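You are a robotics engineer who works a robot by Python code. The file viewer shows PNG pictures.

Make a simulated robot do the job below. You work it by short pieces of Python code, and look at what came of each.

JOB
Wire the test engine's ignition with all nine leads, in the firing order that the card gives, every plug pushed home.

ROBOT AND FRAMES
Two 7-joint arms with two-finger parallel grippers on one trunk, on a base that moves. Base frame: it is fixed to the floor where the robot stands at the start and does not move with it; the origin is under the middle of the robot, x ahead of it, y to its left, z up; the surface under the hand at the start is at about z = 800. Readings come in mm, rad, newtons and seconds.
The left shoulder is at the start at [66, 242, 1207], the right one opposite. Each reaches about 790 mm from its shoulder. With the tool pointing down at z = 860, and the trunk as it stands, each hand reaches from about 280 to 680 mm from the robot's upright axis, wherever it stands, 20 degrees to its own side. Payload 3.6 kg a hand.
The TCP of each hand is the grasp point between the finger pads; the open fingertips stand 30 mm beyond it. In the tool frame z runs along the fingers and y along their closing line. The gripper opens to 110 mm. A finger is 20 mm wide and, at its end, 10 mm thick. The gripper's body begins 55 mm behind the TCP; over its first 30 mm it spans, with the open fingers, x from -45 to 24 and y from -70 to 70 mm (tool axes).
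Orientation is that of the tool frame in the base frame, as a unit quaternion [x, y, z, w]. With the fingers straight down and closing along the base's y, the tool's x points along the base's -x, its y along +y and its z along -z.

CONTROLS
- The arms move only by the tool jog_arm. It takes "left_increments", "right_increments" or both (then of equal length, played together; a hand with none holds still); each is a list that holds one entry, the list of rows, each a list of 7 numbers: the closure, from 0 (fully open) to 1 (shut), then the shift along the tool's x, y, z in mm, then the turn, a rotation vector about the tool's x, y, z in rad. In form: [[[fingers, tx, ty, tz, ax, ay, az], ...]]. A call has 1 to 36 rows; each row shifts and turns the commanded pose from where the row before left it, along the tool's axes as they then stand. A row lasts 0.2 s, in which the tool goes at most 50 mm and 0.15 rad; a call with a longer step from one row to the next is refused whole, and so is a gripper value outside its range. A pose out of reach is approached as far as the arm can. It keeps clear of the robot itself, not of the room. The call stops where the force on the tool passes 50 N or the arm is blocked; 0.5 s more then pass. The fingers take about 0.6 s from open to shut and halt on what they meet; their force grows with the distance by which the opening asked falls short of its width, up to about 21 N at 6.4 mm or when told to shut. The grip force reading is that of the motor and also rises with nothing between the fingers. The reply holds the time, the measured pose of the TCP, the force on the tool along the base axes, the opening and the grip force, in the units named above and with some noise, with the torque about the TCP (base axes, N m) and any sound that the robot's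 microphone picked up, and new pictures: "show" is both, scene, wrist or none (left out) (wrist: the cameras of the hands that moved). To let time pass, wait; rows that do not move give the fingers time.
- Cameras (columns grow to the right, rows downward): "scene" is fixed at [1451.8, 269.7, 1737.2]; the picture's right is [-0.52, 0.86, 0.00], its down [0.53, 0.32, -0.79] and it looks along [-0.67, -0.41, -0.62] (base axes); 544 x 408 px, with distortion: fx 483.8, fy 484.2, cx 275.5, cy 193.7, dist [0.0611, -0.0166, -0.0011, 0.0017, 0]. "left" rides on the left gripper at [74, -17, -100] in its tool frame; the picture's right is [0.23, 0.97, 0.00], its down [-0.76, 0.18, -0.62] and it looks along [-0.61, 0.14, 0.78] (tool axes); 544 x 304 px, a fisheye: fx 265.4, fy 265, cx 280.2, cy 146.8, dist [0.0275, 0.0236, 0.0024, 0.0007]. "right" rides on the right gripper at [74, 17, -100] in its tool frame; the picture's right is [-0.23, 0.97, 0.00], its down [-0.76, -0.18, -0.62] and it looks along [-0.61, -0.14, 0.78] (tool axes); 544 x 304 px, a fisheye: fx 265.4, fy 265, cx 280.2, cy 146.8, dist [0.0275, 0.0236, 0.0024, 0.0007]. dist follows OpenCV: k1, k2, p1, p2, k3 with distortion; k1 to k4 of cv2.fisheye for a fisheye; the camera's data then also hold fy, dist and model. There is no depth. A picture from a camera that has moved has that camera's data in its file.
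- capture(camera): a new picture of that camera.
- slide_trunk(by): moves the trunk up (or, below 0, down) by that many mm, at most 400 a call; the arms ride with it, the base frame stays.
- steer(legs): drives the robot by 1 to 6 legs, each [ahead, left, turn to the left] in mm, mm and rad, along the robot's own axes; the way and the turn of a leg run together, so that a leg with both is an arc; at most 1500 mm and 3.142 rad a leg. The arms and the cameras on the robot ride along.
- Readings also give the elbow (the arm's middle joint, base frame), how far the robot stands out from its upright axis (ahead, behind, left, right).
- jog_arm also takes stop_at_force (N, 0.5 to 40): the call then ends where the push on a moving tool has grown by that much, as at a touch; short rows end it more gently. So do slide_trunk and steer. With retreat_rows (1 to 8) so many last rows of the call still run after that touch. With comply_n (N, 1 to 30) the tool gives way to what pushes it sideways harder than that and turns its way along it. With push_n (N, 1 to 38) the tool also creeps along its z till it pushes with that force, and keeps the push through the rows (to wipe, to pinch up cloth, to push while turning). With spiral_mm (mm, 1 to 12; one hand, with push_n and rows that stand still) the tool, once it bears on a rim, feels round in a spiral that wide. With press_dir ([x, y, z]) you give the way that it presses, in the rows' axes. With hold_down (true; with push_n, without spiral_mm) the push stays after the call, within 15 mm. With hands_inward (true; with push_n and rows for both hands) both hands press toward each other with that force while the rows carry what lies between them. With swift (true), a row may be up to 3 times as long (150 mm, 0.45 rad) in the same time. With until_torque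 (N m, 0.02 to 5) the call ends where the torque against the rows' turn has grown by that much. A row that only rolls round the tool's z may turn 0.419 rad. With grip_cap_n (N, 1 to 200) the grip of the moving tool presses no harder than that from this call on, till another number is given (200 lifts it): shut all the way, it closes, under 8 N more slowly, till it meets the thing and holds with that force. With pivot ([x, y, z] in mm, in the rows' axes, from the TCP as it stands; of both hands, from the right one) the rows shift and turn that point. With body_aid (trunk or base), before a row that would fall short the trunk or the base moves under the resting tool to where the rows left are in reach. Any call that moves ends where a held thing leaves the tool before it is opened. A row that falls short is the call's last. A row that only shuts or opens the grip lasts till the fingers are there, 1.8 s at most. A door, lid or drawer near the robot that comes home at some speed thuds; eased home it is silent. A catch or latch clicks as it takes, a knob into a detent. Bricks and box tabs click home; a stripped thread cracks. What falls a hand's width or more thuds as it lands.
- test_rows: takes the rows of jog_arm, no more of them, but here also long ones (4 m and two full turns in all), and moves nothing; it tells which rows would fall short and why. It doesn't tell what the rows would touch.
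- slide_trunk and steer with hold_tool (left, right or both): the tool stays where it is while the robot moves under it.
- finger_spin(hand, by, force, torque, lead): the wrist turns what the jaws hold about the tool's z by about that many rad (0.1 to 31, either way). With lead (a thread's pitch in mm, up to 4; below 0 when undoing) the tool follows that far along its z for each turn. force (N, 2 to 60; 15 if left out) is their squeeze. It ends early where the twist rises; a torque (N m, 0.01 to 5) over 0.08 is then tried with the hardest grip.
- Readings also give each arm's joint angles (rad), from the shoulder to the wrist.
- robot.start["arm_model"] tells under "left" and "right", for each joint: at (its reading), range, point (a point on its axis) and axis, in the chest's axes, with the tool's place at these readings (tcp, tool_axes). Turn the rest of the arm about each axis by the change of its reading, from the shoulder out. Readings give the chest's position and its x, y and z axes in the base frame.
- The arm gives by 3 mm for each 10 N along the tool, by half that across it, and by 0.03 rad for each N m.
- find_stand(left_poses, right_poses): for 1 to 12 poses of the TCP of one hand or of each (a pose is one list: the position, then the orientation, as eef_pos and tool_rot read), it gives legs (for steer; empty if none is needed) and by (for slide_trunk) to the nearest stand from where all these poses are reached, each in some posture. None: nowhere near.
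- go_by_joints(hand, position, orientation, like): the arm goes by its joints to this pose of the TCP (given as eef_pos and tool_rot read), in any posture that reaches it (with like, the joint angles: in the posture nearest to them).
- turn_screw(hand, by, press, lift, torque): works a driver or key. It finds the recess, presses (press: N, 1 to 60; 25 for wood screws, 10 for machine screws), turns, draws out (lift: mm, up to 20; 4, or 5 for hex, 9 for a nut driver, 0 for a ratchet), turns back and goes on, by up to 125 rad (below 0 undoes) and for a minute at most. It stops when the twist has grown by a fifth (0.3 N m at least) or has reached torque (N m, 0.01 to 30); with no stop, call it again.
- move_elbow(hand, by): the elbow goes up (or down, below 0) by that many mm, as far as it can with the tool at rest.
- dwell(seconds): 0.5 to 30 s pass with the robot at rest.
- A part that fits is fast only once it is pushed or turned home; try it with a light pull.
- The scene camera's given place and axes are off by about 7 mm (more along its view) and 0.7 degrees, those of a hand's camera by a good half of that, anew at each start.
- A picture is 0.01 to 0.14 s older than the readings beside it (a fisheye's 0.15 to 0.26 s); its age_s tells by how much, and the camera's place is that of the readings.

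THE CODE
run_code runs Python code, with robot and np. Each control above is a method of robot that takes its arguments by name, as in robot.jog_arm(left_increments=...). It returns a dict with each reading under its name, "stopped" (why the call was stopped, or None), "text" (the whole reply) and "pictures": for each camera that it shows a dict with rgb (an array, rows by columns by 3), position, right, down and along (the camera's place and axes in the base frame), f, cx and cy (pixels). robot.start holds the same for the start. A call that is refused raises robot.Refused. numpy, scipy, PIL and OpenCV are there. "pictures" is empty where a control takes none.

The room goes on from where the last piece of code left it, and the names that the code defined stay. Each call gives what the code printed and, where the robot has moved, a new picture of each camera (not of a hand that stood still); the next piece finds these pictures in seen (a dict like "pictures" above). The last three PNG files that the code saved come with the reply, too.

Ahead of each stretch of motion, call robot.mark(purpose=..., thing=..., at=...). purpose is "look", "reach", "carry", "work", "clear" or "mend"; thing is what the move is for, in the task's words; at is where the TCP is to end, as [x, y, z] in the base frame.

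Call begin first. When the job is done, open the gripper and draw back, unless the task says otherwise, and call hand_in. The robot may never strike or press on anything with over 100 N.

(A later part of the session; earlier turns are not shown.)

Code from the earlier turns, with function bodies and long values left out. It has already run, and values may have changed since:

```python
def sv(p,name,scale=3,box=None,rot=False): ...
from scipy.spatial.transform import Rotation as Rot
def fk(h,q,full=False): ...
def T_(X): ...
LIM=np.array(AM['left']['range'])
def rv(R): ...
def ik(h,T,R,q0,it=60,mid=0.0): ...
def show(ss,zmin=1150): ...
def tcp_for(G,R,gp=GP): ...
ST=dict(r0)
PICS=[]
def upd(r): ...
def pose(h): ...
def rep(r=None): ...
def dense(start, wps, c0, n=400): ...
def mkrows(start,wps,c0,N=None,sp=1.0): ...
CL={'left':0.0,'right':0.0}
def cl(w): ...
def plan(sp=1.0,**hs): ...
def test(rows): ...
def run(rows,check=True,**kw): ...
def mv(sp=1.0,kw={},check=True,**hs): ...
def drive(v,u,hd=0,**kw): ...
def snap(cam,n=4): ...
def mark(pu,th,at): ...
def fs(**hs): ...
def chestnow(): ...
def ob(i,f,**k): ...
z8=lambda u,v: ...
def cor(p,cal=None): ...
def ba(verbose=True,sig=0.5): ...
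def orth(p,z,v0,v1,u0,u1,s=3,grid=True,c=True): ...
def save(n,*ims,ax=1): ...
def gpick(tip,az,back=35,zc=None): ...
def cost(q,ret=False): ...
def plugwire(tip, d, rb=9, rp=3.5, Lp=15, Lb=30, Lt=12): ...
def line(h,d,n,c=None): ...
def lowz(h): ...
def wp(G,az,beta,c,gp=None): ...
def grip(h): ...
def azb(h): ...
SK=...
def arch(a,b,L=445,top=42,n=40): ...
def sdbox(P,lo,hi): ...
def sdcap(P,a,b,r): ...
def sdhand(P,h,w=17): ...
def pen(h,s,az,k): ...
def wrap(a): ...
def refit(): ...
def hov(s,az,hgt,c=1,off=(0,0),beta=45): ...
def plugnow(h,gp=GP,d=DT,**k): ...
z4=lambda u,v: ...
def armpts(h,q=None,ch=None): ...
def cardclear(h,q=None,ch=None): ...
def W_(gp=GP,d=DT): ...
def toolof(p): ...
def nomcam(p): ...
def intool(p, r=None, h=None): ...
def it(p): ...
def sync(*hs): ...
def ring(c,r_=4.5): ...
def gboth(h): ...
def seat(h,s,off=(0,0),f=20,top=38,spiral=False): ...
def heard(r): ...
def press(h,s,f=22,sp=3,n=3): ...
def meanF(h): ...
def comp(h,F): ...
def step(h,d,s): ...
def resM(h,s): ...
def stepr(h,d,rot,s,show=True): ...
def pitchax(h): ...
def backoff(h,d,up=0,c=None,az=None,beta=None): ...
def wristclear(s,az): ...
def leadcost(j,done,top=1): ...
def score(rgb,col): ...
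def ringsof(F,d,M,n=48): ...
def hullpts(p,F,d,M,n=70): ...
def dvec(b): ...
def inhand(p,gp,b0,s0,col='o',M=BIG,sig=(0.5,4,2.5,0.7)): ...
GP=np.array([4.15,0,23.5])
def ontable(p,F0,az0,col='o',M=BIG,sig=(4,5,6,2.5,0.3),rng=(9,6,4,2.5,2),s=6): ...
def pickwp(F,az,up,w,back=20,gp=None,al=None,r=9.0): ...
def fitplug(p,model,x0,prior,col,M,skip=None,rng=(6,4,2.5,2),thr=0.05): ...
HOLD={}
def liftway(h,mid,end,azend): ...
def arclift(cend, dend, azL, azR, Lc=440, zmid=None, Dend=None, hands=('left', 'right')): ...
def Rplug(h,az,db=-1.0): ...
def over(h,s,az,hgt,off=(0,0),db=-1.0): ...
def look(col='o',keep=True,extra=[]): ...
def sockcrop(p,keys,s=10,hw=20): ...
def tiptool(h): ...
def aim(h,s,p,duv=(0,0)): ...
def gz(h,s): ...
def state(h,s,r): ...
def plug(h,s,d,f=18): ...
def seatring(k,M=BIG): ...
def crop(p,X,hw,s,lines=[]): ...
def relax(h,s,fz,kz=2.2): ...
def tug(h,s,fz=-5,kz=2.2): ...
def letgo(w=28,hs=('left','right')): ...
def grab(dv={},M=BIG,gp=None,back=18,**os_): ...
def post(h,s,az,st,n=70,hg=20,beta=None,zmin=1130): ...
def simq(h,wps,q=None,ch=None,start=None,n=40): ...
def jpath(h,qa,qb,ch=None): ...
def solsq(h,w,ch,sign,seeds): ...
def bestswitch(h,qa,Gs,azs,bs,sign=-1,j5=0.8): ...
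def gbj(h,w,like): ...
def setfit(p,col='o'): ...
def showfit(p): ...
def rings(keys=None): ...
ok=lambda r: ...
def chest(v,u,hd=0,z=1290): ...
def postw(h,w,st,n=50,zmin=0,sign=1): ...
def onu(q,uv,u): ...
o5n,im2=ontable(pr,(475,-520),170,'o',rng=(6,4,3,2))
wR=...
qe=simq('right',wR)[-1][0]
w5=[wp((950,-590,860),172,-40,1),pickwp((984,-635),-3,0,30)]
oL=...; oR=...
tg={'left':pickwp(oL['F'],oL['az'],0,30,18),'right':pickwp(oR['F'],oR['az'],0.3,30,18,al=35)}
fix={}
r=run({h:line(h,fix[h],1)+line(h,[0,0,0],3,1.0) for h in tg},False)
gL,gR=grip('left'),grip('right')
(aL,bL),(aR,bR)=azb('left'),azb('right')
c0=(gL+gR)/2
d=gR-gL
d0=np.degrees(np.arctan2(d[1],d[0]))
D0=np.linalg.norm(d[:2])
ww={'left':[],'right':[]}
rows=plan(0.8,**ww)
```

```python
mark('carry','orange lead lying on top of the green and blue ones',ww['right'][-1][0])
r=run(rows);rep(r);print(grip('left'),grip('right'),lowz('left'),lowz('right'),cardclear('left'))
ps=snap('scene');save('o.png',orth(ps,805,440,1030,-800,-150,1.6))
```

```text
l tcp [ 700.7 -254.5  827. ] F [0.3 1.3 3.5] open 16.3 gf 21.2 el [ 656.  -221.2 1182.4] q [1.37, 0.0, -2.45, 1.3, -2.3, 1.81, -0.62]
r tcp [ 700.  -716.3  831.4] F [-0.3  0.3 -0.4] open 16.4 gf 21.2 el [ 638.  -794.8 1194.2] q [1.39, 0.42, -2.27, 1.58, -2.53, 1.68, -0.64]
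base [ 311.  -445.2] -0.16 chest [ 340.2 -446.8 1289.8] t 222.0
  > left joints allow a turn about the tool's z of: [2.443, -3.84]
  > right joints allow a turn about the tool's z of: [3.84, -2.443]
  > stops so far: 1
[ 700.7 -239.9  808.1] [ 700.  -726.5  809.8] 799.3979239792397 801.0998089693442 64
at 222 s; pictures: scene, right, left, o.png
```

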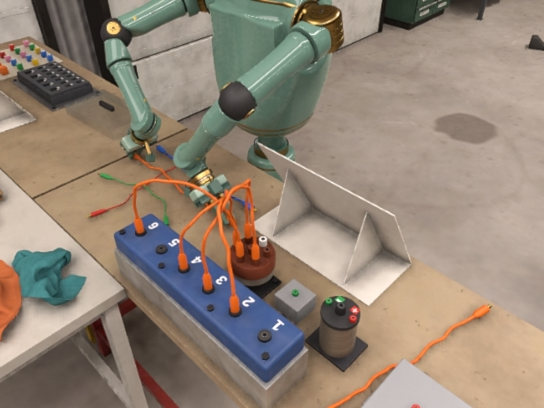

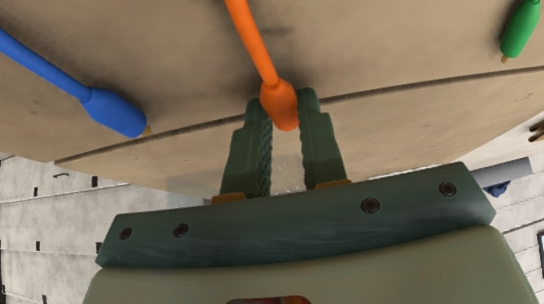

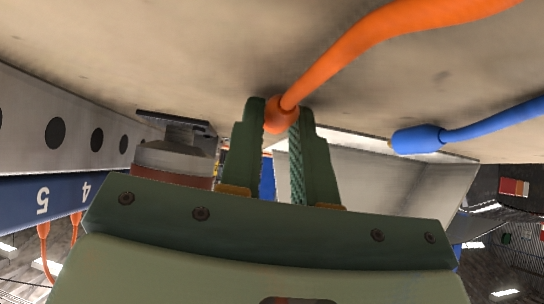

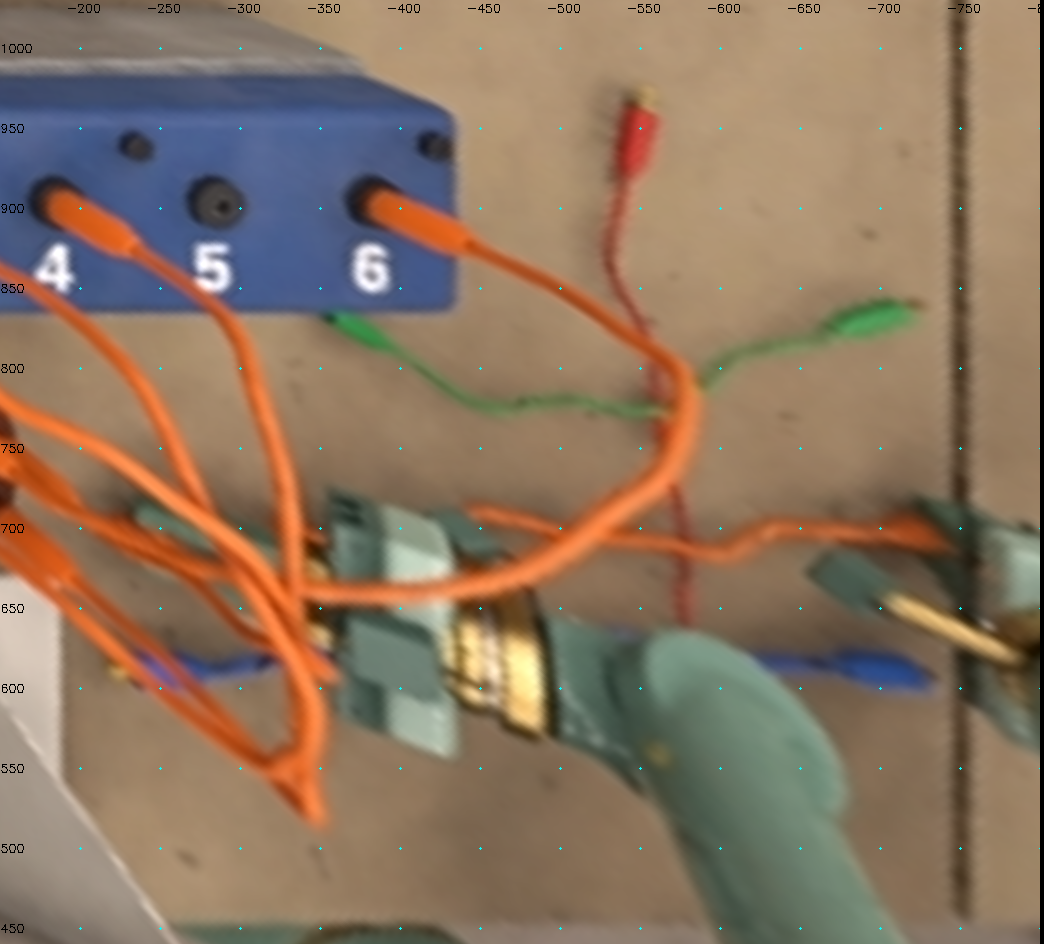

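```python
GPB=GP.copy();GPS=np.array([5.8,0,25.4])
SM=dict(r=6.2,Lp=15.5,prof=[(0,6.0),(.6,6.3),(30,6.3),(42.5,3.2)],rp=2.0)
pr=snap('right')
gR,im=ontable(pr,(836,-711),-75,'g',SM);print(gR)
P_=[p for p in PICS if p['cam']=='right' and abs(p['st']['clock']-178.2)<1][-1]
gL,im2=ontable(P_,(840,-350),57,'g',SM,rng=(5,3,2,2));print(gL);save('o.png',im2,im)
postw('left',pickwp(gL['F'],gL['az'],0,26,18,GPS,r=6.4),(311,-445,0,1290))
postw('right',pickwp(gR['F'],gR['az'],0,26,18,GPS,r=6.4),(311,-445,0,1290))
for st in((321,0,0,1290),(321,80,0,1290),(321,160,0,1290),(321,40,0,1340)):
    post('right','mod',57,st,n=40);post('left','coilgreen',-70,st,n=30)
```

```text
{'F': array([ 832.7, -705.7,  806.1]), 'az': np.float64(-68.69305348510949), 'pitch': np.float64(1.0587436056296922)}
{'F': array([ 838.6, -354.8,  806.4]), 'az': np.float64(59.12617718468854), 'pitch': np.float64(0.33710012307762005)}
left (311, -445, 0, 1290) 1
    [1.11, -0.35, -2.25, 0.49, -2.68, 1.68, -1.33] [ 593.3 -331.6 1127.5] 0.05 105
right (311, -445, 0, 1290) 1
    [1.28, 0.13, -2.25, 1.04, -2.71, 1.7, -1.1] [ 642.6 -703.  1160.5] 0.16 345
right mod 57 (321, 0, 0, 1290)
    [1.34, 0.14, -2.03, 1.46, 0.71, -0.56, -1.98] [ 661.3 -259.5 1182.1] 0.53 27
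    [1.62, -0.09, -2.49, 1.46, 0.2, -0.39, -1.06] [ 675.5 -194.7 1258.2] 0.08 36
left coilgreen -70 (321, 0, 0, 1290)
    [1.39, 1.02, -1.85, 1.69, 2.19, -0.61, 2.32] [ 545.7  493.7 1233.7] 0.67 109
    [1.6, 0.97, -2.16, 1.69, -0.96, 0.47, -1.28] [ 563.5  485.2 1264.8] 0.41 109
    [1.65, 0.95, -2.23, 1.69, -0.85, 0.44, -1.34] [ 568.4  481.8 1272.8] 0.33 109
right mod 57 (321, 80, 0, 1290)
    [1.18, 0.43, -1.81, 1.63, -2.66, 0.62, 0.5] [ 628.3 -266.8 1151.3] 0.2 9
left coilgreen -70 (321, 80, 0, 1290)
    [1.28, 0.88, -1.71, 1.74, 1.79, -0.61, 2.75] [ 573.6  543.5 1207.4] 0.25 109
    [1.6, 0.79, -2.16, 1.74, -1.27, 0.33, -0.77] [ 602.6  527.5 1263.7] 0.4 109
right mod 57 (321, 160, 0, 1290)
    [1.36, 0.6, -2.05, 1.72, -2.69, 0.4, 0.73] [ 624.5 -236.3 1199.2] 0.17 18
left coilgreen -70 (321, 160, 0, 1290)
    [1.79, 0.43, -2.47, 1.73, -2.68, -0.01, 1.14] [ 658.5  515.8 1310.5] 0.1 109
    [1.8, 0.43, -2.47, 1.73, -2.36, -0.01, 0.82] [ 658.6  515.5 1310.9] 0.1 109
    [1.79, 0.44, -2.46, 1.73, -1.0, 0.01, -0.56] [ 658.1  517.2 1309.3] 0.11 109
right mod 57 (321, 40, 0, 1340)
    [1.05, 0.25, -1.8, 1.34, -2.62, 0.51, 0.47] [ 613.6 -251.4 1169.8] 0.24 8
left coilgreen -70 (321, 40, 0, 1340)
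    [1.18, 0.87, -1.75, 1.55, 2.08, -0.56, 2.34] [ 556.9  501.  1241.9] 0.66 109
    [0.55, 0.72, -0.77, 1.55, -2.06, 1.14, -1.18] [ 495.7  472.3 1134.1] 0.81 109
at 222 s; pictures: o.png
```

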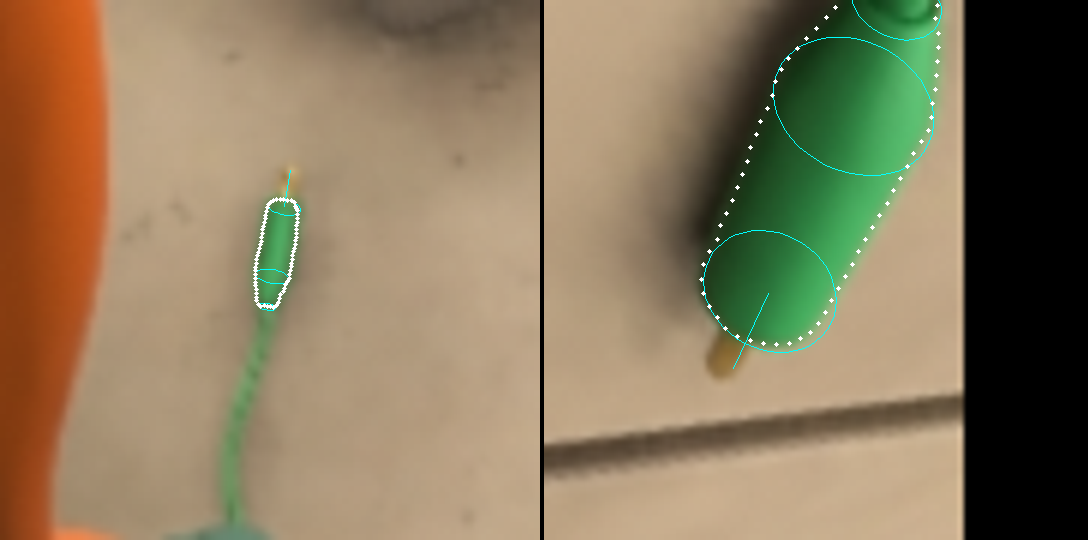

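```python
def swivel(h,w,ch,q0,n=40,stp=0.08):
    A,pc=ch;T=A.T@(w[0]-pc);R=A.T@w[1];q,e=ik(h,T,R,np.array(q0,float));out=[]
    if e>1: return out
    for sg in(1,-1):
        qq=q.copy();prev=None
        for i in range(n):
            t,_,ax,pt=fk(h,qq,True);J=np.r_[np.cross(ax,t-pt).T,200*ax.T];nl=np.linalg.svd(J)[2][-1]
            if prev is None: nl*=sg
            elif nl@prev<0: nl=-nl
            prev=nl;q2,e=ik(h,T,R,np.clip(qq+nl*stp,LIM[:,0],LIM[:,1]))
            if e>1 or np.minimum(q2-LIM[:,0],LIM[:,1]-q2).min()<0.02: break
            qq=q2;out.append(qq.copy())
    out.append(q);return sorted(out,key=lambda q:armpts(h,q,ch)[0][3][2])
w=wp(SK['mod']+[0,0,20],57,42,1,GPS)
for z in(1290,1370):
  for u in(-60,20,100,180,260,340):
    ch=chest(320,u,0,z);best=None
    S=swivel('right',w,ch,[1.0,.5,-1.6,1.6,-2.4,.8,.2])
    S=[q for q in S if q[5]>0]
    if not S: print(z,u,'none');continue
    cc=[cardclear('right',q,ch) for q in S];i=int(np.argmax(cc));print(z,u,cc[i],np.round(S[i],2).tolist(),armpts('right',S[i],ch)[0][3],'| range',cc[::max(1,len(cc)//6)])
```

```text
1290 -60 32 [1.51, -0.18, -2.35, 1.29, -2.75, 0.4, 1.43] [ 664.5 -226.  1229.7] | range [-39, -22, 0, 16, 25, 30, 31, 32]
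1290 20 32 [1.45, 0.14, -2.19, 1.52, -2.83, 0.48, 1.17] [ 669.2 -242.8 1211.8] | range [-43, -40, -24, -2, 16, 26, 31]
1290 100 27 [1.42, 0.41, -2.14, 1.66, -2.84, 0.45, 1.01] [ 651.5 -242.1 1207.3] | range [-42, -38, -35, -31, -6, 13, 24]
1290 180 21 [1.45, 0.61, -2.19, 1.73, -2.82, 0.31, 0.96] [ 626.6 -221.9 1220.7] | range [-40, -37, -37, -34, -8, 11, 21]
1290 260 17 [1.52, 0.78, -2.3, 1.74, -2.75, 0.11, 0.92] [ 599.  -185.6 1240.8] | range [-39, -37, -35, -32, -7, 10, 16]
1290 340 16 [1.65, 0.87, -2.52, 1.67, 0.65, 0.15, -2.52] [ 581.6 -128.  1266.9] | range [-40, -41, -40, -13, 5, 11, 16]
1370 -60 20 [1.21, -0.3, -2.51, 0.83, -2.79, 0.14, 1.59] [ 610.7 -192.8 1240.9] | range [-35, -24, -10, 4, 13, 17, 19]
1370 20 22 [1.17, 0.06, -2.18, 1.14, -2.79, 0.27, 1.1] [ 625.7 -215.2 1227.5] | range [-38, -42, -30, -14, 1, 12, 19]
1370 100 20 [1.16, 0.3, -2.11, 1.3, -2.83, 0.24, 1.0] [ 618.4 -209.6 1229.6] | range [-38, -36, -41, -23, -5, 9, 17]
1370 180 17 [1.16, 0.5, -2.1, 1.38, -2.76, 0.13, 0.88] [ 600.8 -189.3 1238.6] | range [-41, -35, -42, -21, 0, 12, 17]
1370 260 16 [1.21, 0.64, -2.2, 1.38, 0.63, 0.05, -2.5] [ 585.8 -150.  1257.7] | range [-42, -37, -24, 4, 13, 14, 16]
1370 340 20 [1.35, 0.66, -2.52, 1.31, 0.85, 0.37, -2.76] [ 590.5  -80.3 1288. ] | range [-40, -37, -34, -12, 3, 11, 19]
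at 222 s; pictures: none, as the robot has not moved
```

```python
mark('clear','orange lead lying on top of the green and blue ones',pose('right')[0]+[0,0,40])
r=run({h:line(h,[0,0,0],2,cl(28)) for h in('left','right')},False)
GP[:]=GPS
gR['F'][:2]=[834,-707];gR['az']=-72
wR=[wp(grip('right')+[3,4,42],90,-36,cl(28)),wp((775,-700,875),98,-42,cl(26)),pickwp(gR['F'],gR['az'],40,26,r=6.4)]
wL=[wp(grip('left')+[3,-4,45],-91,-46,cl(28)),wp((750,-285,900),-103,-36,cl(26)),wp((805,-320,905),-115,-27,cl(26))]
for h,w in(('left',wL),('right',wR)):
    for q,e in simq(h,w,n=4): pt,t=armpts(h,q);print('  ',np.round(q,2).tolist(),round(e,1),pt[3],pt[5],cardclear(h,q))
mark('reach','green lead',pickwp(gR['F'],gR['az'],0,26,r=6.4)[0])
r=mv(0.7,left=wL,right=wR);rep(r)
pr=snap('right');gR,im=ontable(pr,gR['F'],gR['az'],'g',SM);print(gR);save('o.png',im)
```

```text
[1.37, 0.01, -2.45, 1.3, -2.3, 1.81, -0.63] 0.0 [ 655.9 -223.8 1183.1] [ 701.7 -395.5  954.5] 63
   [1.57, 0.08, -2.39, 1.57, -2.29, 1.8, -0.63] 0.2 [ 671.8 -200.6 1246.4] [ 701.7 -394.5 1033.5] 99
   [1.66, 0.11, -2.31, 1.57, -2.27, 1.69, -0.79] 0.1 [ 674.2 -194.9 1274.5] [ 727.5 -404.3 1081.7] 130
   [1.65, 0.12, -2.24, 1.45, -2.23, 1.54, -1.02] 0.1 [ 674.  -191.1 1273.2] [ 765.7 -403.9 1099.5] 141
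   [1.38, 0.42, -2.27, 1.58, -2.53, 1.68, -0.64] 0.0 [ 636.8 -796.7 1195.3] [ 700.7 -607.   986.3] 379
   [1.52, 0.4, -2.29, 1.68, -2.5, 1.78, -0.7] 0.0 [ 648.4 -792.1 1233.1] [ 708.8 -591.5 1033.4] 361
   [1.54, 0.24, -2.31, 1.44, -2.46, 1.79, -0.9] 0.1 [ 662.2 -744.5 1238.9] [ 757.7 -559.5 1037.8] 343
   [1.44, 0.09, -2.38, 1.15, -2.51, 1.7, -1.04] 0.2 [ 659.7 -699.1 1204.6] [ 779.5 -539.5  995.1] 337
l tcp [ 801.2 -326.7  928.4] F [ 0.8 -0.6  0.6] open 26.8 gf 0.1 el [ 674.6 -189.5 1264.9] q [1.62, 0.13, -2.2, 1.44, -2.27, 1.57, -1.04]
r tcp [ 825.2 -672.7  867.4] F [ 0.4 -0.4 -0.7] open 26.3 gf 0.0 el [ 659.  -694.1 1205.4] q [1.44, 0.08, -2.39, 1.14, -2.49, 1.69, -1.03]
base [ 311.  -445.2] -0.16 chest [ 340.5 -446.9 1290.3] t 225.6
  > left joints allow a turn about the tool's z of: [2.094, -4.363]
  > right joints allow a turn about the tool's z of: [4.189, -1.92]
  > stops so far: 1
{'F': array([ 835.9, -709.6,  806.3]), 'az': np.float64(-71.89197108841121), 'pitch': np.float64(1.1245372221029335)}
at 226 s; pictures: scene, right, left, o.png
```

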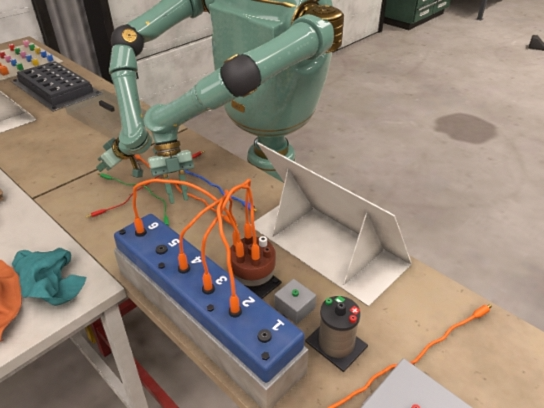

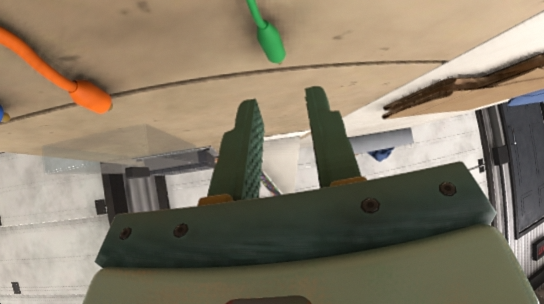

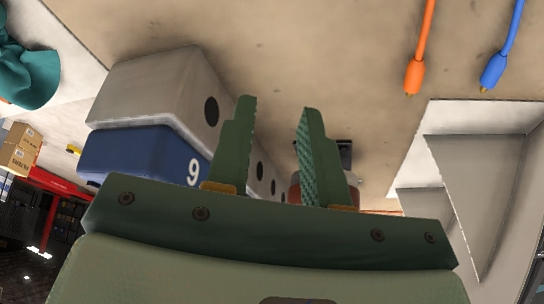

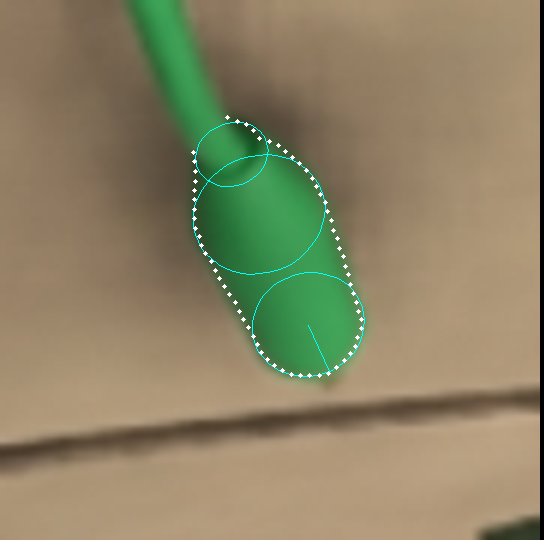

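```python
r=grab(M=SM,back=20,right=gR);rep(r)
g=grip('right');aR,bR=azb('right')
wR=[wp(g+[0,1,18],aR,-40,1),wp(g+[-3,6,62],aR-4,-8,1)]
wL=[wp((818,-350,890),-119,-35,cl(26)),pickwp(gL['F'],gL['az'],40,26,r=6.4)]
for h,w in(('left',wL),('right',wR)):
    for q,e in simq(h,w,n=4): pt,t=armpts(h,q);print('  ',np.round(q,2).tolist(),round(e,1),pt[3],pt[5],cardclear(h,q))
rowsR=plan(0.7,right=wR)['right'];rowsL=plan(0.5,left=wL)['left'];print(len(rowsL),len(rowsR))
n=len(rowsR)+2;rows=dict(right=rowsR+[[1,0,0,0,0,0,0]]*2,left=[[CL['left'],0,0,0,0,0,0]]*(n-len(rowsL))+rowsL);print(test(rows))
```

```text
right low 801.4 Fz 0.3
right G [ 831.8 -689.4  805.7] low 799.5 s 22.4 open 11.4 F [0.7 0.5 2.4]
l tcp [ 801.1 -326.3  928.4] F [-0.8  0.4 -0.2] open 26.8 gf 0.1 el [ 674.6 -189.5 1264.9] q [1.62, 0.13, -2.2, 1.44, -2.27, 1.57, -1.04]
r tcp [ 827.1 -675.2  827. ] F [0.7 0.5 2.4] open 11.4 gf 21.4 el [ 646.3 -680.2 1170.1] q [1.32, 0.04, -2.39, 0.96, -2.49, 1.61, -1.05]
base [ 311.  -445.2] -0.16 chest [ 340.4 -446.7 1290.3] t 227.5
  > right joints allow a turn about the tool's z of: [4.189, -1.92]
  > stops so far: 1
   [1.62, 0.14, -2.21, 1.45, -2.28, 1.57, -1.04] 0.0 [ 673.5 -187.4 1266.6] [ 764.4 -404.3 1097.7] 136
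   [1.59, -0.02, -2.26, 1.29, -2.31, 1.62, -1.07] 0.1 [ 671.1 -236.6 1253.1] [ 761.7 -446.6 1075.6] 144
   [1.51, -0.17, -2.35, 1.11, -2.34, 1.66, -1.1] 0.1 [ 659.3 -280.8 1228.4] [ 755.8 -480.1 1041.9] 136
   [1.36, -0.32, -2.46, 0.84, -2.38, 1.69, -1.16] 0.0 [ 633.6 -321.5 1186.5] [ 748.2 -506.   995.1] 126
   [1.31, 0.03, -2.39, 0.95, -2.49, 1.61, -1.05] 0.0 [ 646.8 -681.1 1167.7] [ 782.8 -541.   954.1] 349
   [1.44, 0.22, -2.26, 1.19, -2.4, 1.5, -1.06] 0.0 [ 656.8 -737.9 1209. ] [ 795.3 -575.7 1013.4] 374
   [1.49, 0.39, -2.13, 1.3, -2.27, 1.4, -1.15] 0.3 [ 649.3 -786.1 1227.6] [ 809.1 -615.8 1056.7] 413
   [1.48, 0.52, -2.01, 1.32, -2.09, 1.31, -1.29] 0.3 [ 634.9 -822.6 1230.2] [ 822.8 -659.9 1082. ] 459
7 9
every row is in reach
at 228 s; pictures: scene, right
```

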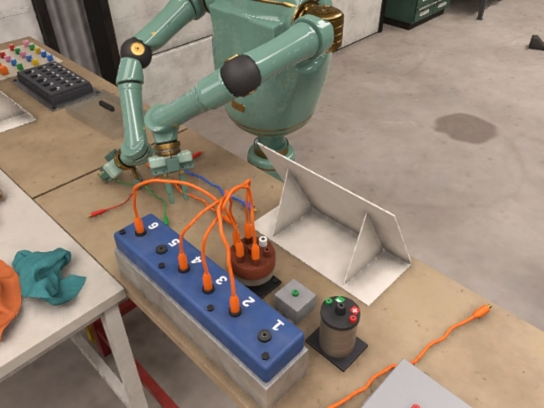

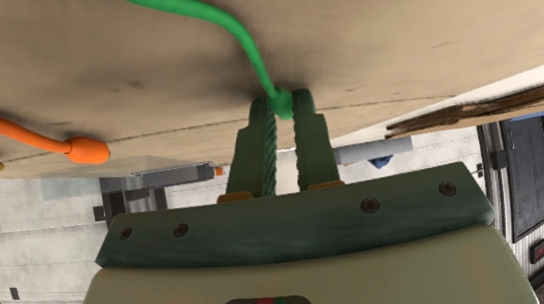

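```python
wR=[wp(g+[-1,3,16],aR,-40,1),wp(g+[-7,22,44],aR-2,-10,1)]
rowsR=plan(0.7,right=wR)['right'];n=max(len(rowsR)+2,len(rowsL)+3)
rows=dict(right=rowsR+[[1,0,0,0,0,0,0]]*(n-len(rowsR)),left=[[CL['left'],0,0,0,0,0,0]]*(n-len(rowsL))+rowsL)
mark('reach','green lead, left plug',pickwp(gL['F'],gL['az'],0,26,r=6.4)[0])
r=run(rows);rep(r)
pl=snap('left');gL,im=ontable(pl,gL['F'],gL['az'],'g',SM,sig=(6,6,8,2.5,.3),rng=(12,9,6,4,2.5,2));print(gL);save('o.png',im)
```

```text
l tcp [ 821.4 -385.1  868.8] F [ 0.5  0.4 -0.4] open 26.8 gf 0.0 el [ 635.3 -315.1 1179.4] q [1.33, -0.29, -2.37, 0.84, -2.5, 1.76, -1.21]
r tcp [ 823.8 -669.4  874.7] F [-0.3  0.1  0. ] open 11.4 gf 21.2 el [ 637.3 -809.8 1216.7] q [1.44, 0.48, -2.0, 1.32, -2.17, 1.32, -1.25]
base [ 311.  -445.2] -0.16 chest [ 340.6 -447.  1289.9] t 230.0
  > left joints allow a turn about the tool's z of: [1.745, -4.363]
  > right joints allow a turn about the tool's z of: [4.538, -1.745]
  > stops so far: 1
{'F': array([ 832.2, -358.2,  806.2]), 'az': np.float64(58.790929830461934), 'pitch': np.float64(1.0227848982445544)}
at 230 s; pictures: scene, right, left, o.png
```

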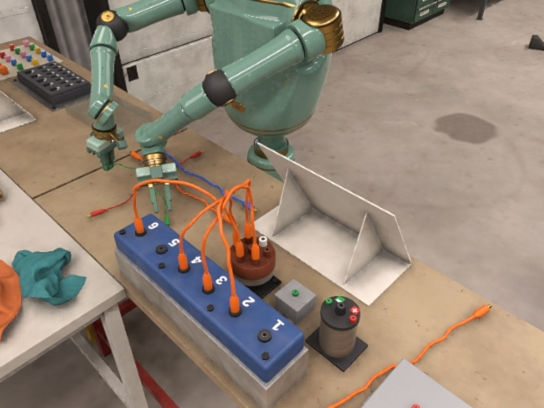

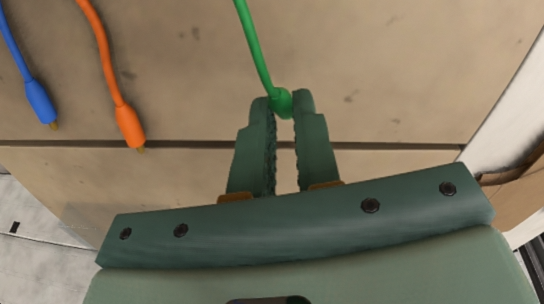

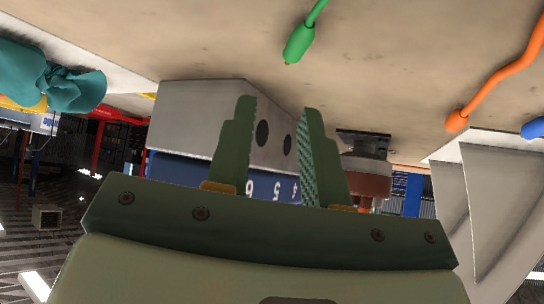

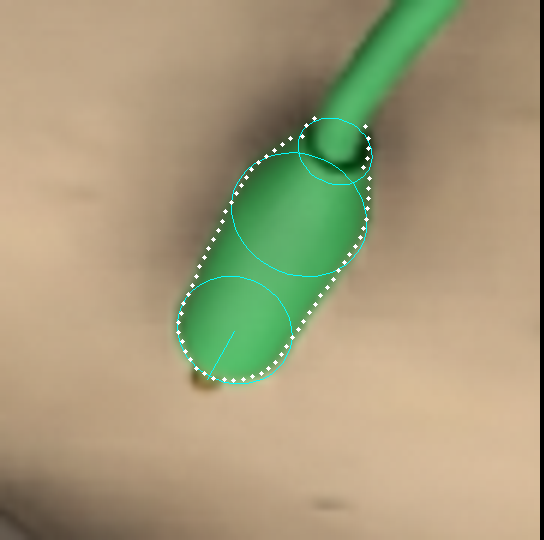

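```python
r=grab(M=SM,back=18,left=gL);rep(r)
gl,gr=grip('left'),grip('right');(aL,bL),(aR,bR)=azb('left'),azb('right');print(gl,gr,aL,bL,aR,bR)
wL=[wp(gl+[0,-2,20],aL+1,-40,1),wp((818,-378,890),-108,-12,1),wp((805,-350,1030),-88,20,1),wp((790,-290,1215),-70,42,1)]
wR=[wp(gr+[0,3,12],aR,-8,1),wp((815,-660,905),98,4,1),wp((795,-580,1035),80,26,1),wp((770,-440,1215),60,42,1)]
for h,w in(('left',wL),('right',wR)):
    for q,e in simq(h,w,n=5): pt,t=armpts(h,q);print('  ',np.round(q,2).tolist(),round(e,1),pt[3],pt[5],cardclear(h,q))
rows=plan(0.85,left=wL,right=wR);print(len(rows['left']),test(rows))
def dists(rows):
    out=[]
    S={h:list(pose(h)) for h in rows}
    for i in range(len(rows['left'])):
        for h in rows:
            x=rows[h][i];S[h][0]=S[h][0]+S[h][1]@x[1:4];S[h][1]=S[h][1]@Rot.from_rotvec(x[4:]).as_matrix()
        a,b=[S[h][0]+S[h][1]@GP for h in('left','right')];out.append(round(float(np.linalg.norm(a-b))))
    return out
print(dists(rows))
```

```text
left low 799.7 Fz 1.3
left G [ 823.6 -374.2  807. ] low 800.8 s 20.1 open 11.4 F [-2.2  1.   3.7]
l tcp [ 815.8 -387.1  828.3] F [-2.2  1.   3.7] open 11.4 gf 21.6 el [ 610.2 -329.8 1139.3] q [1.18, -0.34, -2.4, 0.62, -2.52, 1.67, -1.23]
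r tcp [ 823.5 -669.1  875. ] F [ 0.7 -0.2  0.1] open 11.4 gf 21.0 el [ 637.3 -809.8 1216.7] q [1.44, 0.48, -2.0, 1.32, -2.17, 1.32, -1.25]
base [ 311.  -445.2] -0.16 chest [ 340.  -446.9 1289.9] t 231.9
  > left joints allow a turn about the tool's z of: [1.745, -4.189]
  > stops so far: 1
[ 823.6 -374.2  807. ] [ 823.2 -667.9  849. ] -121.0834688859118 -48.19571315777562 106.49492821956053 -10.071324599380475
   [1.17, -0.35, -2.4, 0.6, -2.52, 1.67, -1.24] 0.1 [ 605.5 -332.1 1139.5] [ 742.5 -508.2  955. ] 108
   [1.44, 0.0, -2.07, 1.12, -2.31, 1.57, -1.15] 0.0 [ 663.5 -231.8 1211.3] [ 788.3 -448.5 1065.3] 104
   [1.5, 0.35, -1.79, 1.42, -2.1, 1.48, -1.07] 0.0 [ 660.3 -126.4 1239.1] [ 811.  -359.1 1155.4] 125
   [1.51, 0.72, -1.51, 1.72, -1.88, 1.41, -0.92] 0.0 [ 614.7  -23.6 1257.4] [ 793.5 -251.2 1251.2] 141
   [1.58, 1.04, -1.22, 1.93, -1.65, 1.37, -0.72] 0.0 [ 545.8   48.  1287.6] [ 739.3 -150.5 1371.2] 185
   [1.43, 0.47, -2.0, 1.31, -2.16, 1.32, -1.26] 0.0 [ 637.8 -808.4 1215.8] [ 813.6 -637.4 1062.1] 435
   [1.48, 0.69, -1.83, 1.48, -1.94, 1.32, -1.25] 0.0 [ 611.2 -865.9 1239.8] [ 814.1 -688.7 1133.9] 476
   [1.51, 0.8, -1.63, 1.74, -1.83, 1.27, -0.91] 0.0 [ 592.  -893.9 1256.5] [ 783.6 -681.  1214.8] 456
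   [1.59, 0.78, -1.49, 1.94, -1.89, 1.22, -0.43] 0.0 [ 598.7 -888.4 1279.2] [ 741.2 -637.  1293.6] 425
   [1.73, 0.61, -1.39, 2.02, -2.04, 1.25, 0.09] 0.0 [ 627.9 -844.6 1316.9] [ 695.9 -568.6 1371.2] 397
19 every row is in reach
[295, 292, 289, 287, 285, 278, 266, 253, 240, 229, 219, 209, 198, 187, 177, 167, 158, 153, 151]
at 232 s; pictures: scene, left
```

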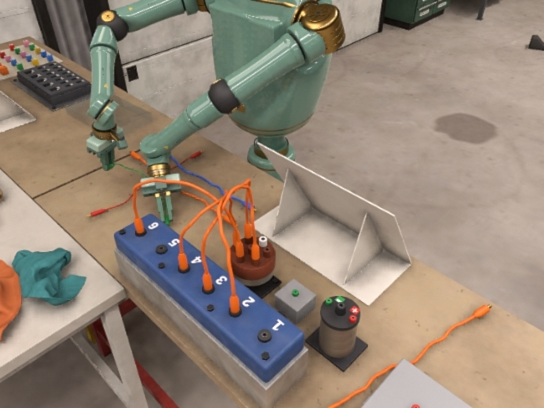

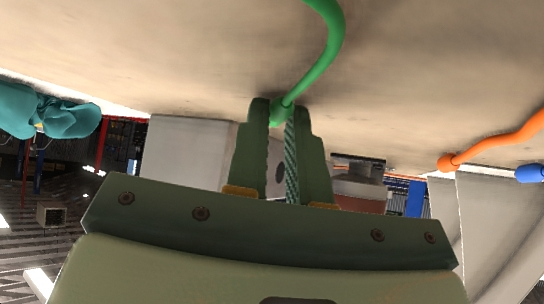

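```python
wL[-1]=wp((790,-290,1222),-70,42,1);wR[-1]=wp((770,-440,1222),60,42,1)
mark('carry','green lead',wp(SK['mod']+[0,0,20],57,42,1)[0])
r=mv(0.85,left=wL,right=wR);rep(r);look('g')
```

```text
l tcp [ 780.6 -268.4 1234.2] F [-0.2 -0.4  0.3] open 11.4 gf 20.9 el [ 547.5   46.3 1282.1] q [1.53, 1.03, -1.15, 1.92, -1.68, 1.42, -0.73]
r tcp [ 759.2 -458.  1237.7] F [-0.5  0.1 -0.6] open 11.4 gf 20.9 el [ 626.7 -845.5 1315. ] q [1.72, 0.6, -1.35, 2.02, -2.05, 1.29, 0.07]
base [ 311.  -445.2] -0.16 chest [ 339.4 -446.4 1289.1] t 236.5
  > left joints allow a turn about the tool's z of: [2.269, -3.665]
  > right joints allow a turn about the tool's z of: [3.491, -3.142]
  > stops so far: 1
left e,tilt,s,y [0.5, -2.2, 17.6, -0.5] table pitch 1.7 e by height 0.6
right e,tilt,s,y [0.6, -0.9, 21.4, 0.0] table pitch 1.8 e by height -0.7
at 237 s; pictures: scene, right, left, o.png
```

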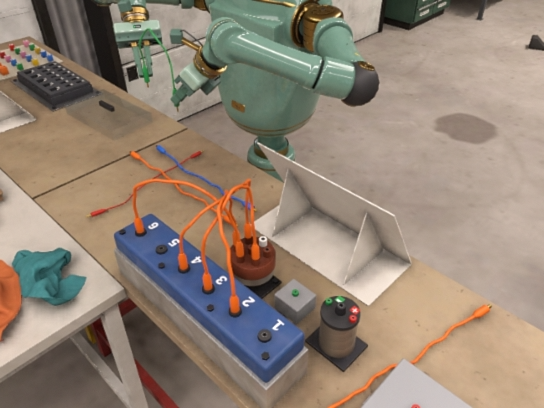

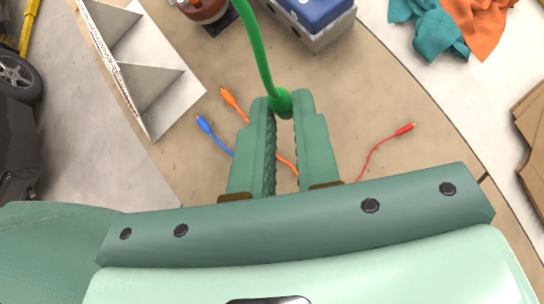

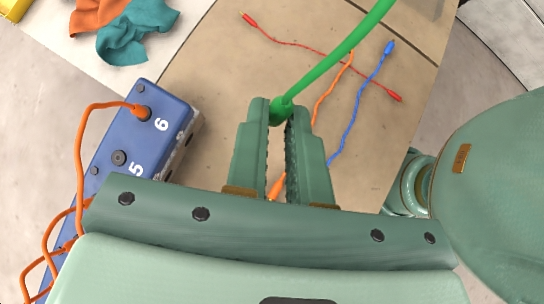

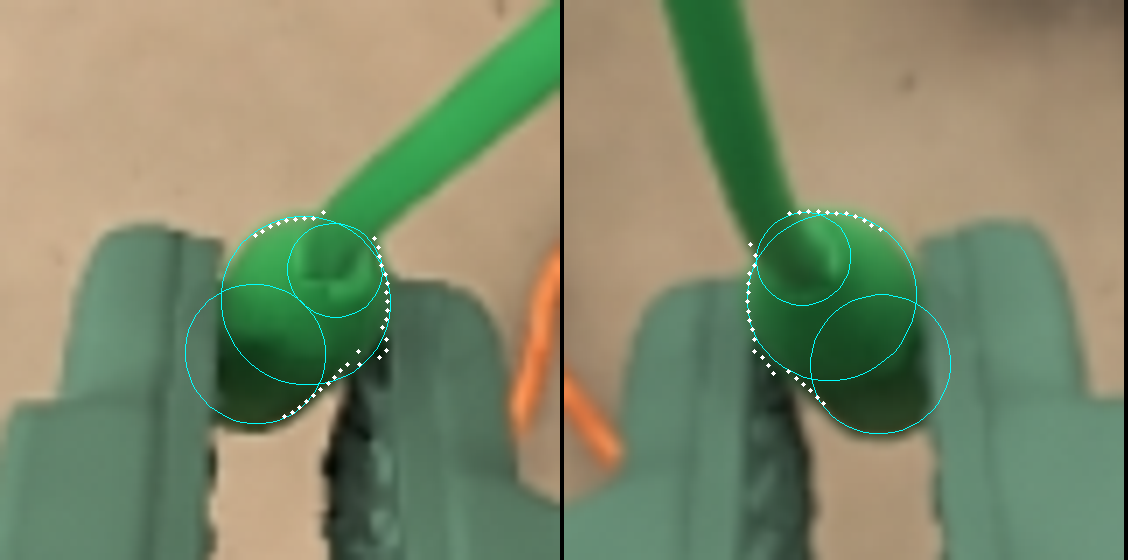

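```python
_score=score
def score(rgb,col):
    a=rgb.astype(float)
    if col=='G': return 0.25+np.minimum(a[...,1]-a[...,0],25)/300
    if col=='R': return 0.45-np.maximum(a[...,1],55)/400
    if col=='B': return 0.25+np.minimum(a[...,2]-a[...,0],50)/400
    return _score(rgb,col)
pl,pr=PICS[-2],PICS[-1]
ims=[setfit(pl,'G'),setfit(pr,'G')];save('o.png',*ims)
ps=snap('scene',8);ims=[]
def heldwire(h):
    t,R=pose(h);o=HOLD[h]['fit'];tip=tiptool(h);M=HOLD[h]['M'];F=tip-o['d']*M['Lp']
    return [np.array([t+R@tip,t+R@(F-o['d']*42)])]+[np.r_[x,x[:1]]@R.T+t for x in ringsof(F,o['d'],M)[1:]]
for h in('left','right'): ims.append(crop(ps,grip(h),24,12,heldwire(h)));ims.append(crop(ps,grip(h),24,12))
save('o2.png',*ims)
```

```text
left [-0.1  0.2 16.9 -0.4]
right [ 0.2  1.1 20.9 -0.1]
at 237 s; pictures: o.png
```

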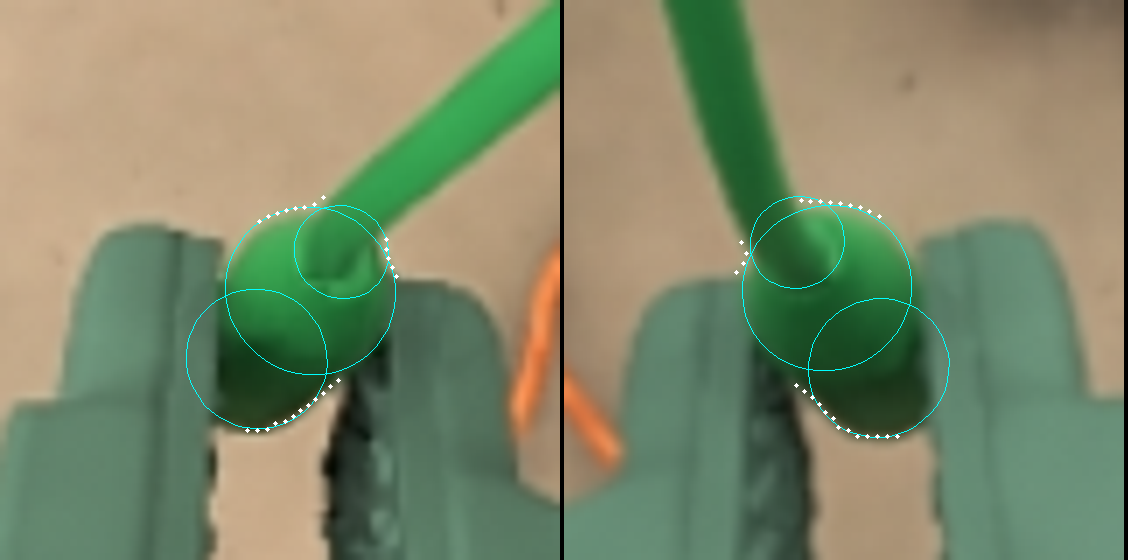

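```python
def score(rgb,col):
    a=rgb.astype(float)
    if col=='G': return 0.6-a[...,0]/400
    if col=='R': return 0.6-a[...,1]/400
    if col=='B': return 0.6-a[...,0]/400
    return _score(rgb,col)
ims=[setfit(pl,'G'),setfit(pr,'G')];save('o.png',*ims)
ims=[]
for h in('left','right'): ims.append(crop(ps,grip(h),22,8,heldwire(h)));ims.append(crop(ps,grip(h),22,8))
save('o2.png',*ims)
```

```text
left [-0.3 -0.6 17.2 -0.5]
right [ 0.   0.  21.3  0. ]
at 237 s; pictures: o.png, o2.png
```

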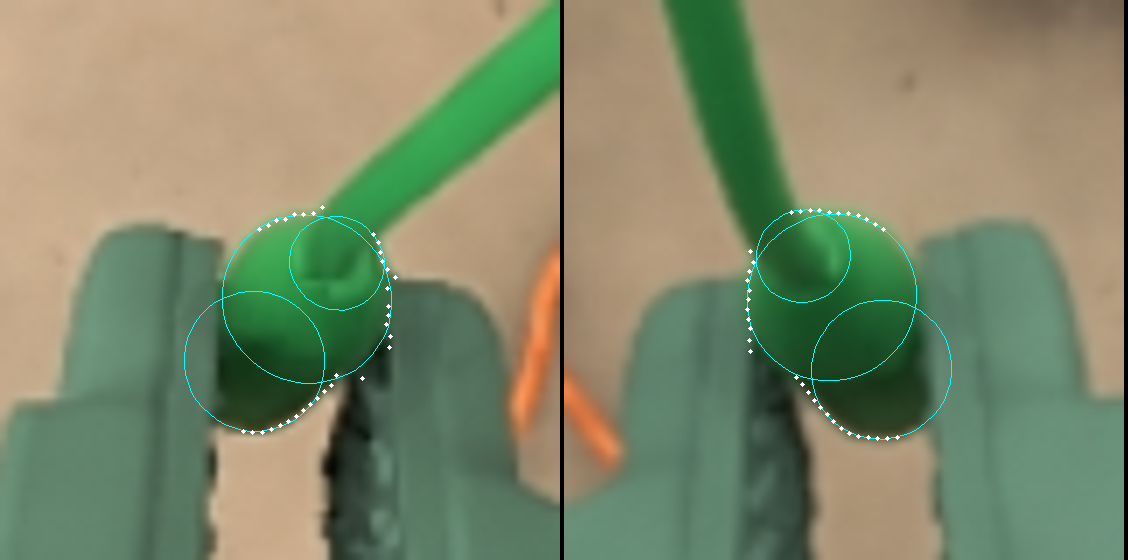

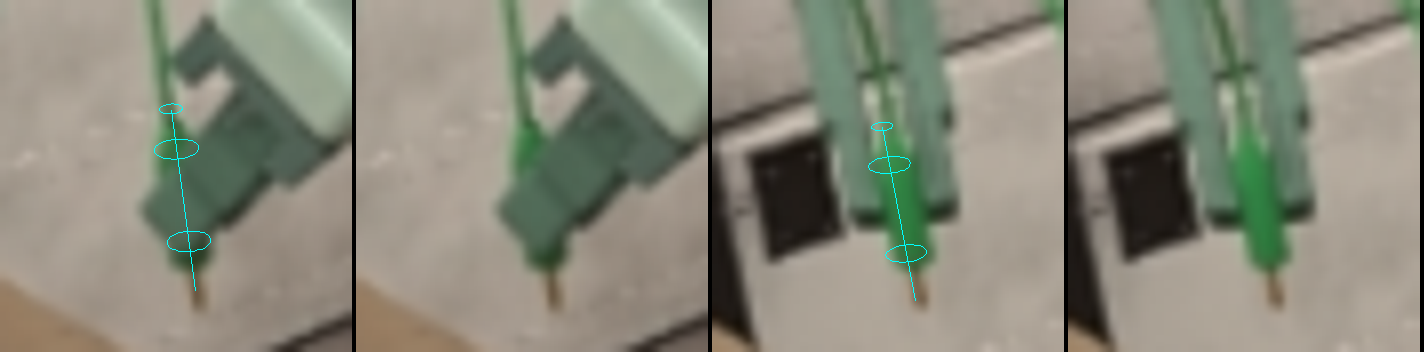

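```python
P204=[p for p in PICS if p['cam']=='left' and abs(p['st']['clock']-203.9)<1][-1]
sv(P204,'o.png',6,(20,60,200,230));sv(ps,'o2.png',7,(125,165,285,325))
q=cor(ps);print([onu(q,(247,182),u) for u in(-70,-50,-30,-10,10)])
```

```text
[array([ 771.7,  -70. , 1072.6]), array([ 789.4,  -50. , 1092.4]), array([ 807.1,  -30. , 1112.2]), array([ 824.9,  -10. , 1131.9]), array([ 842.6,   10. , 1151.7])]
at 237 s; pictures: o.png, o2.png
```

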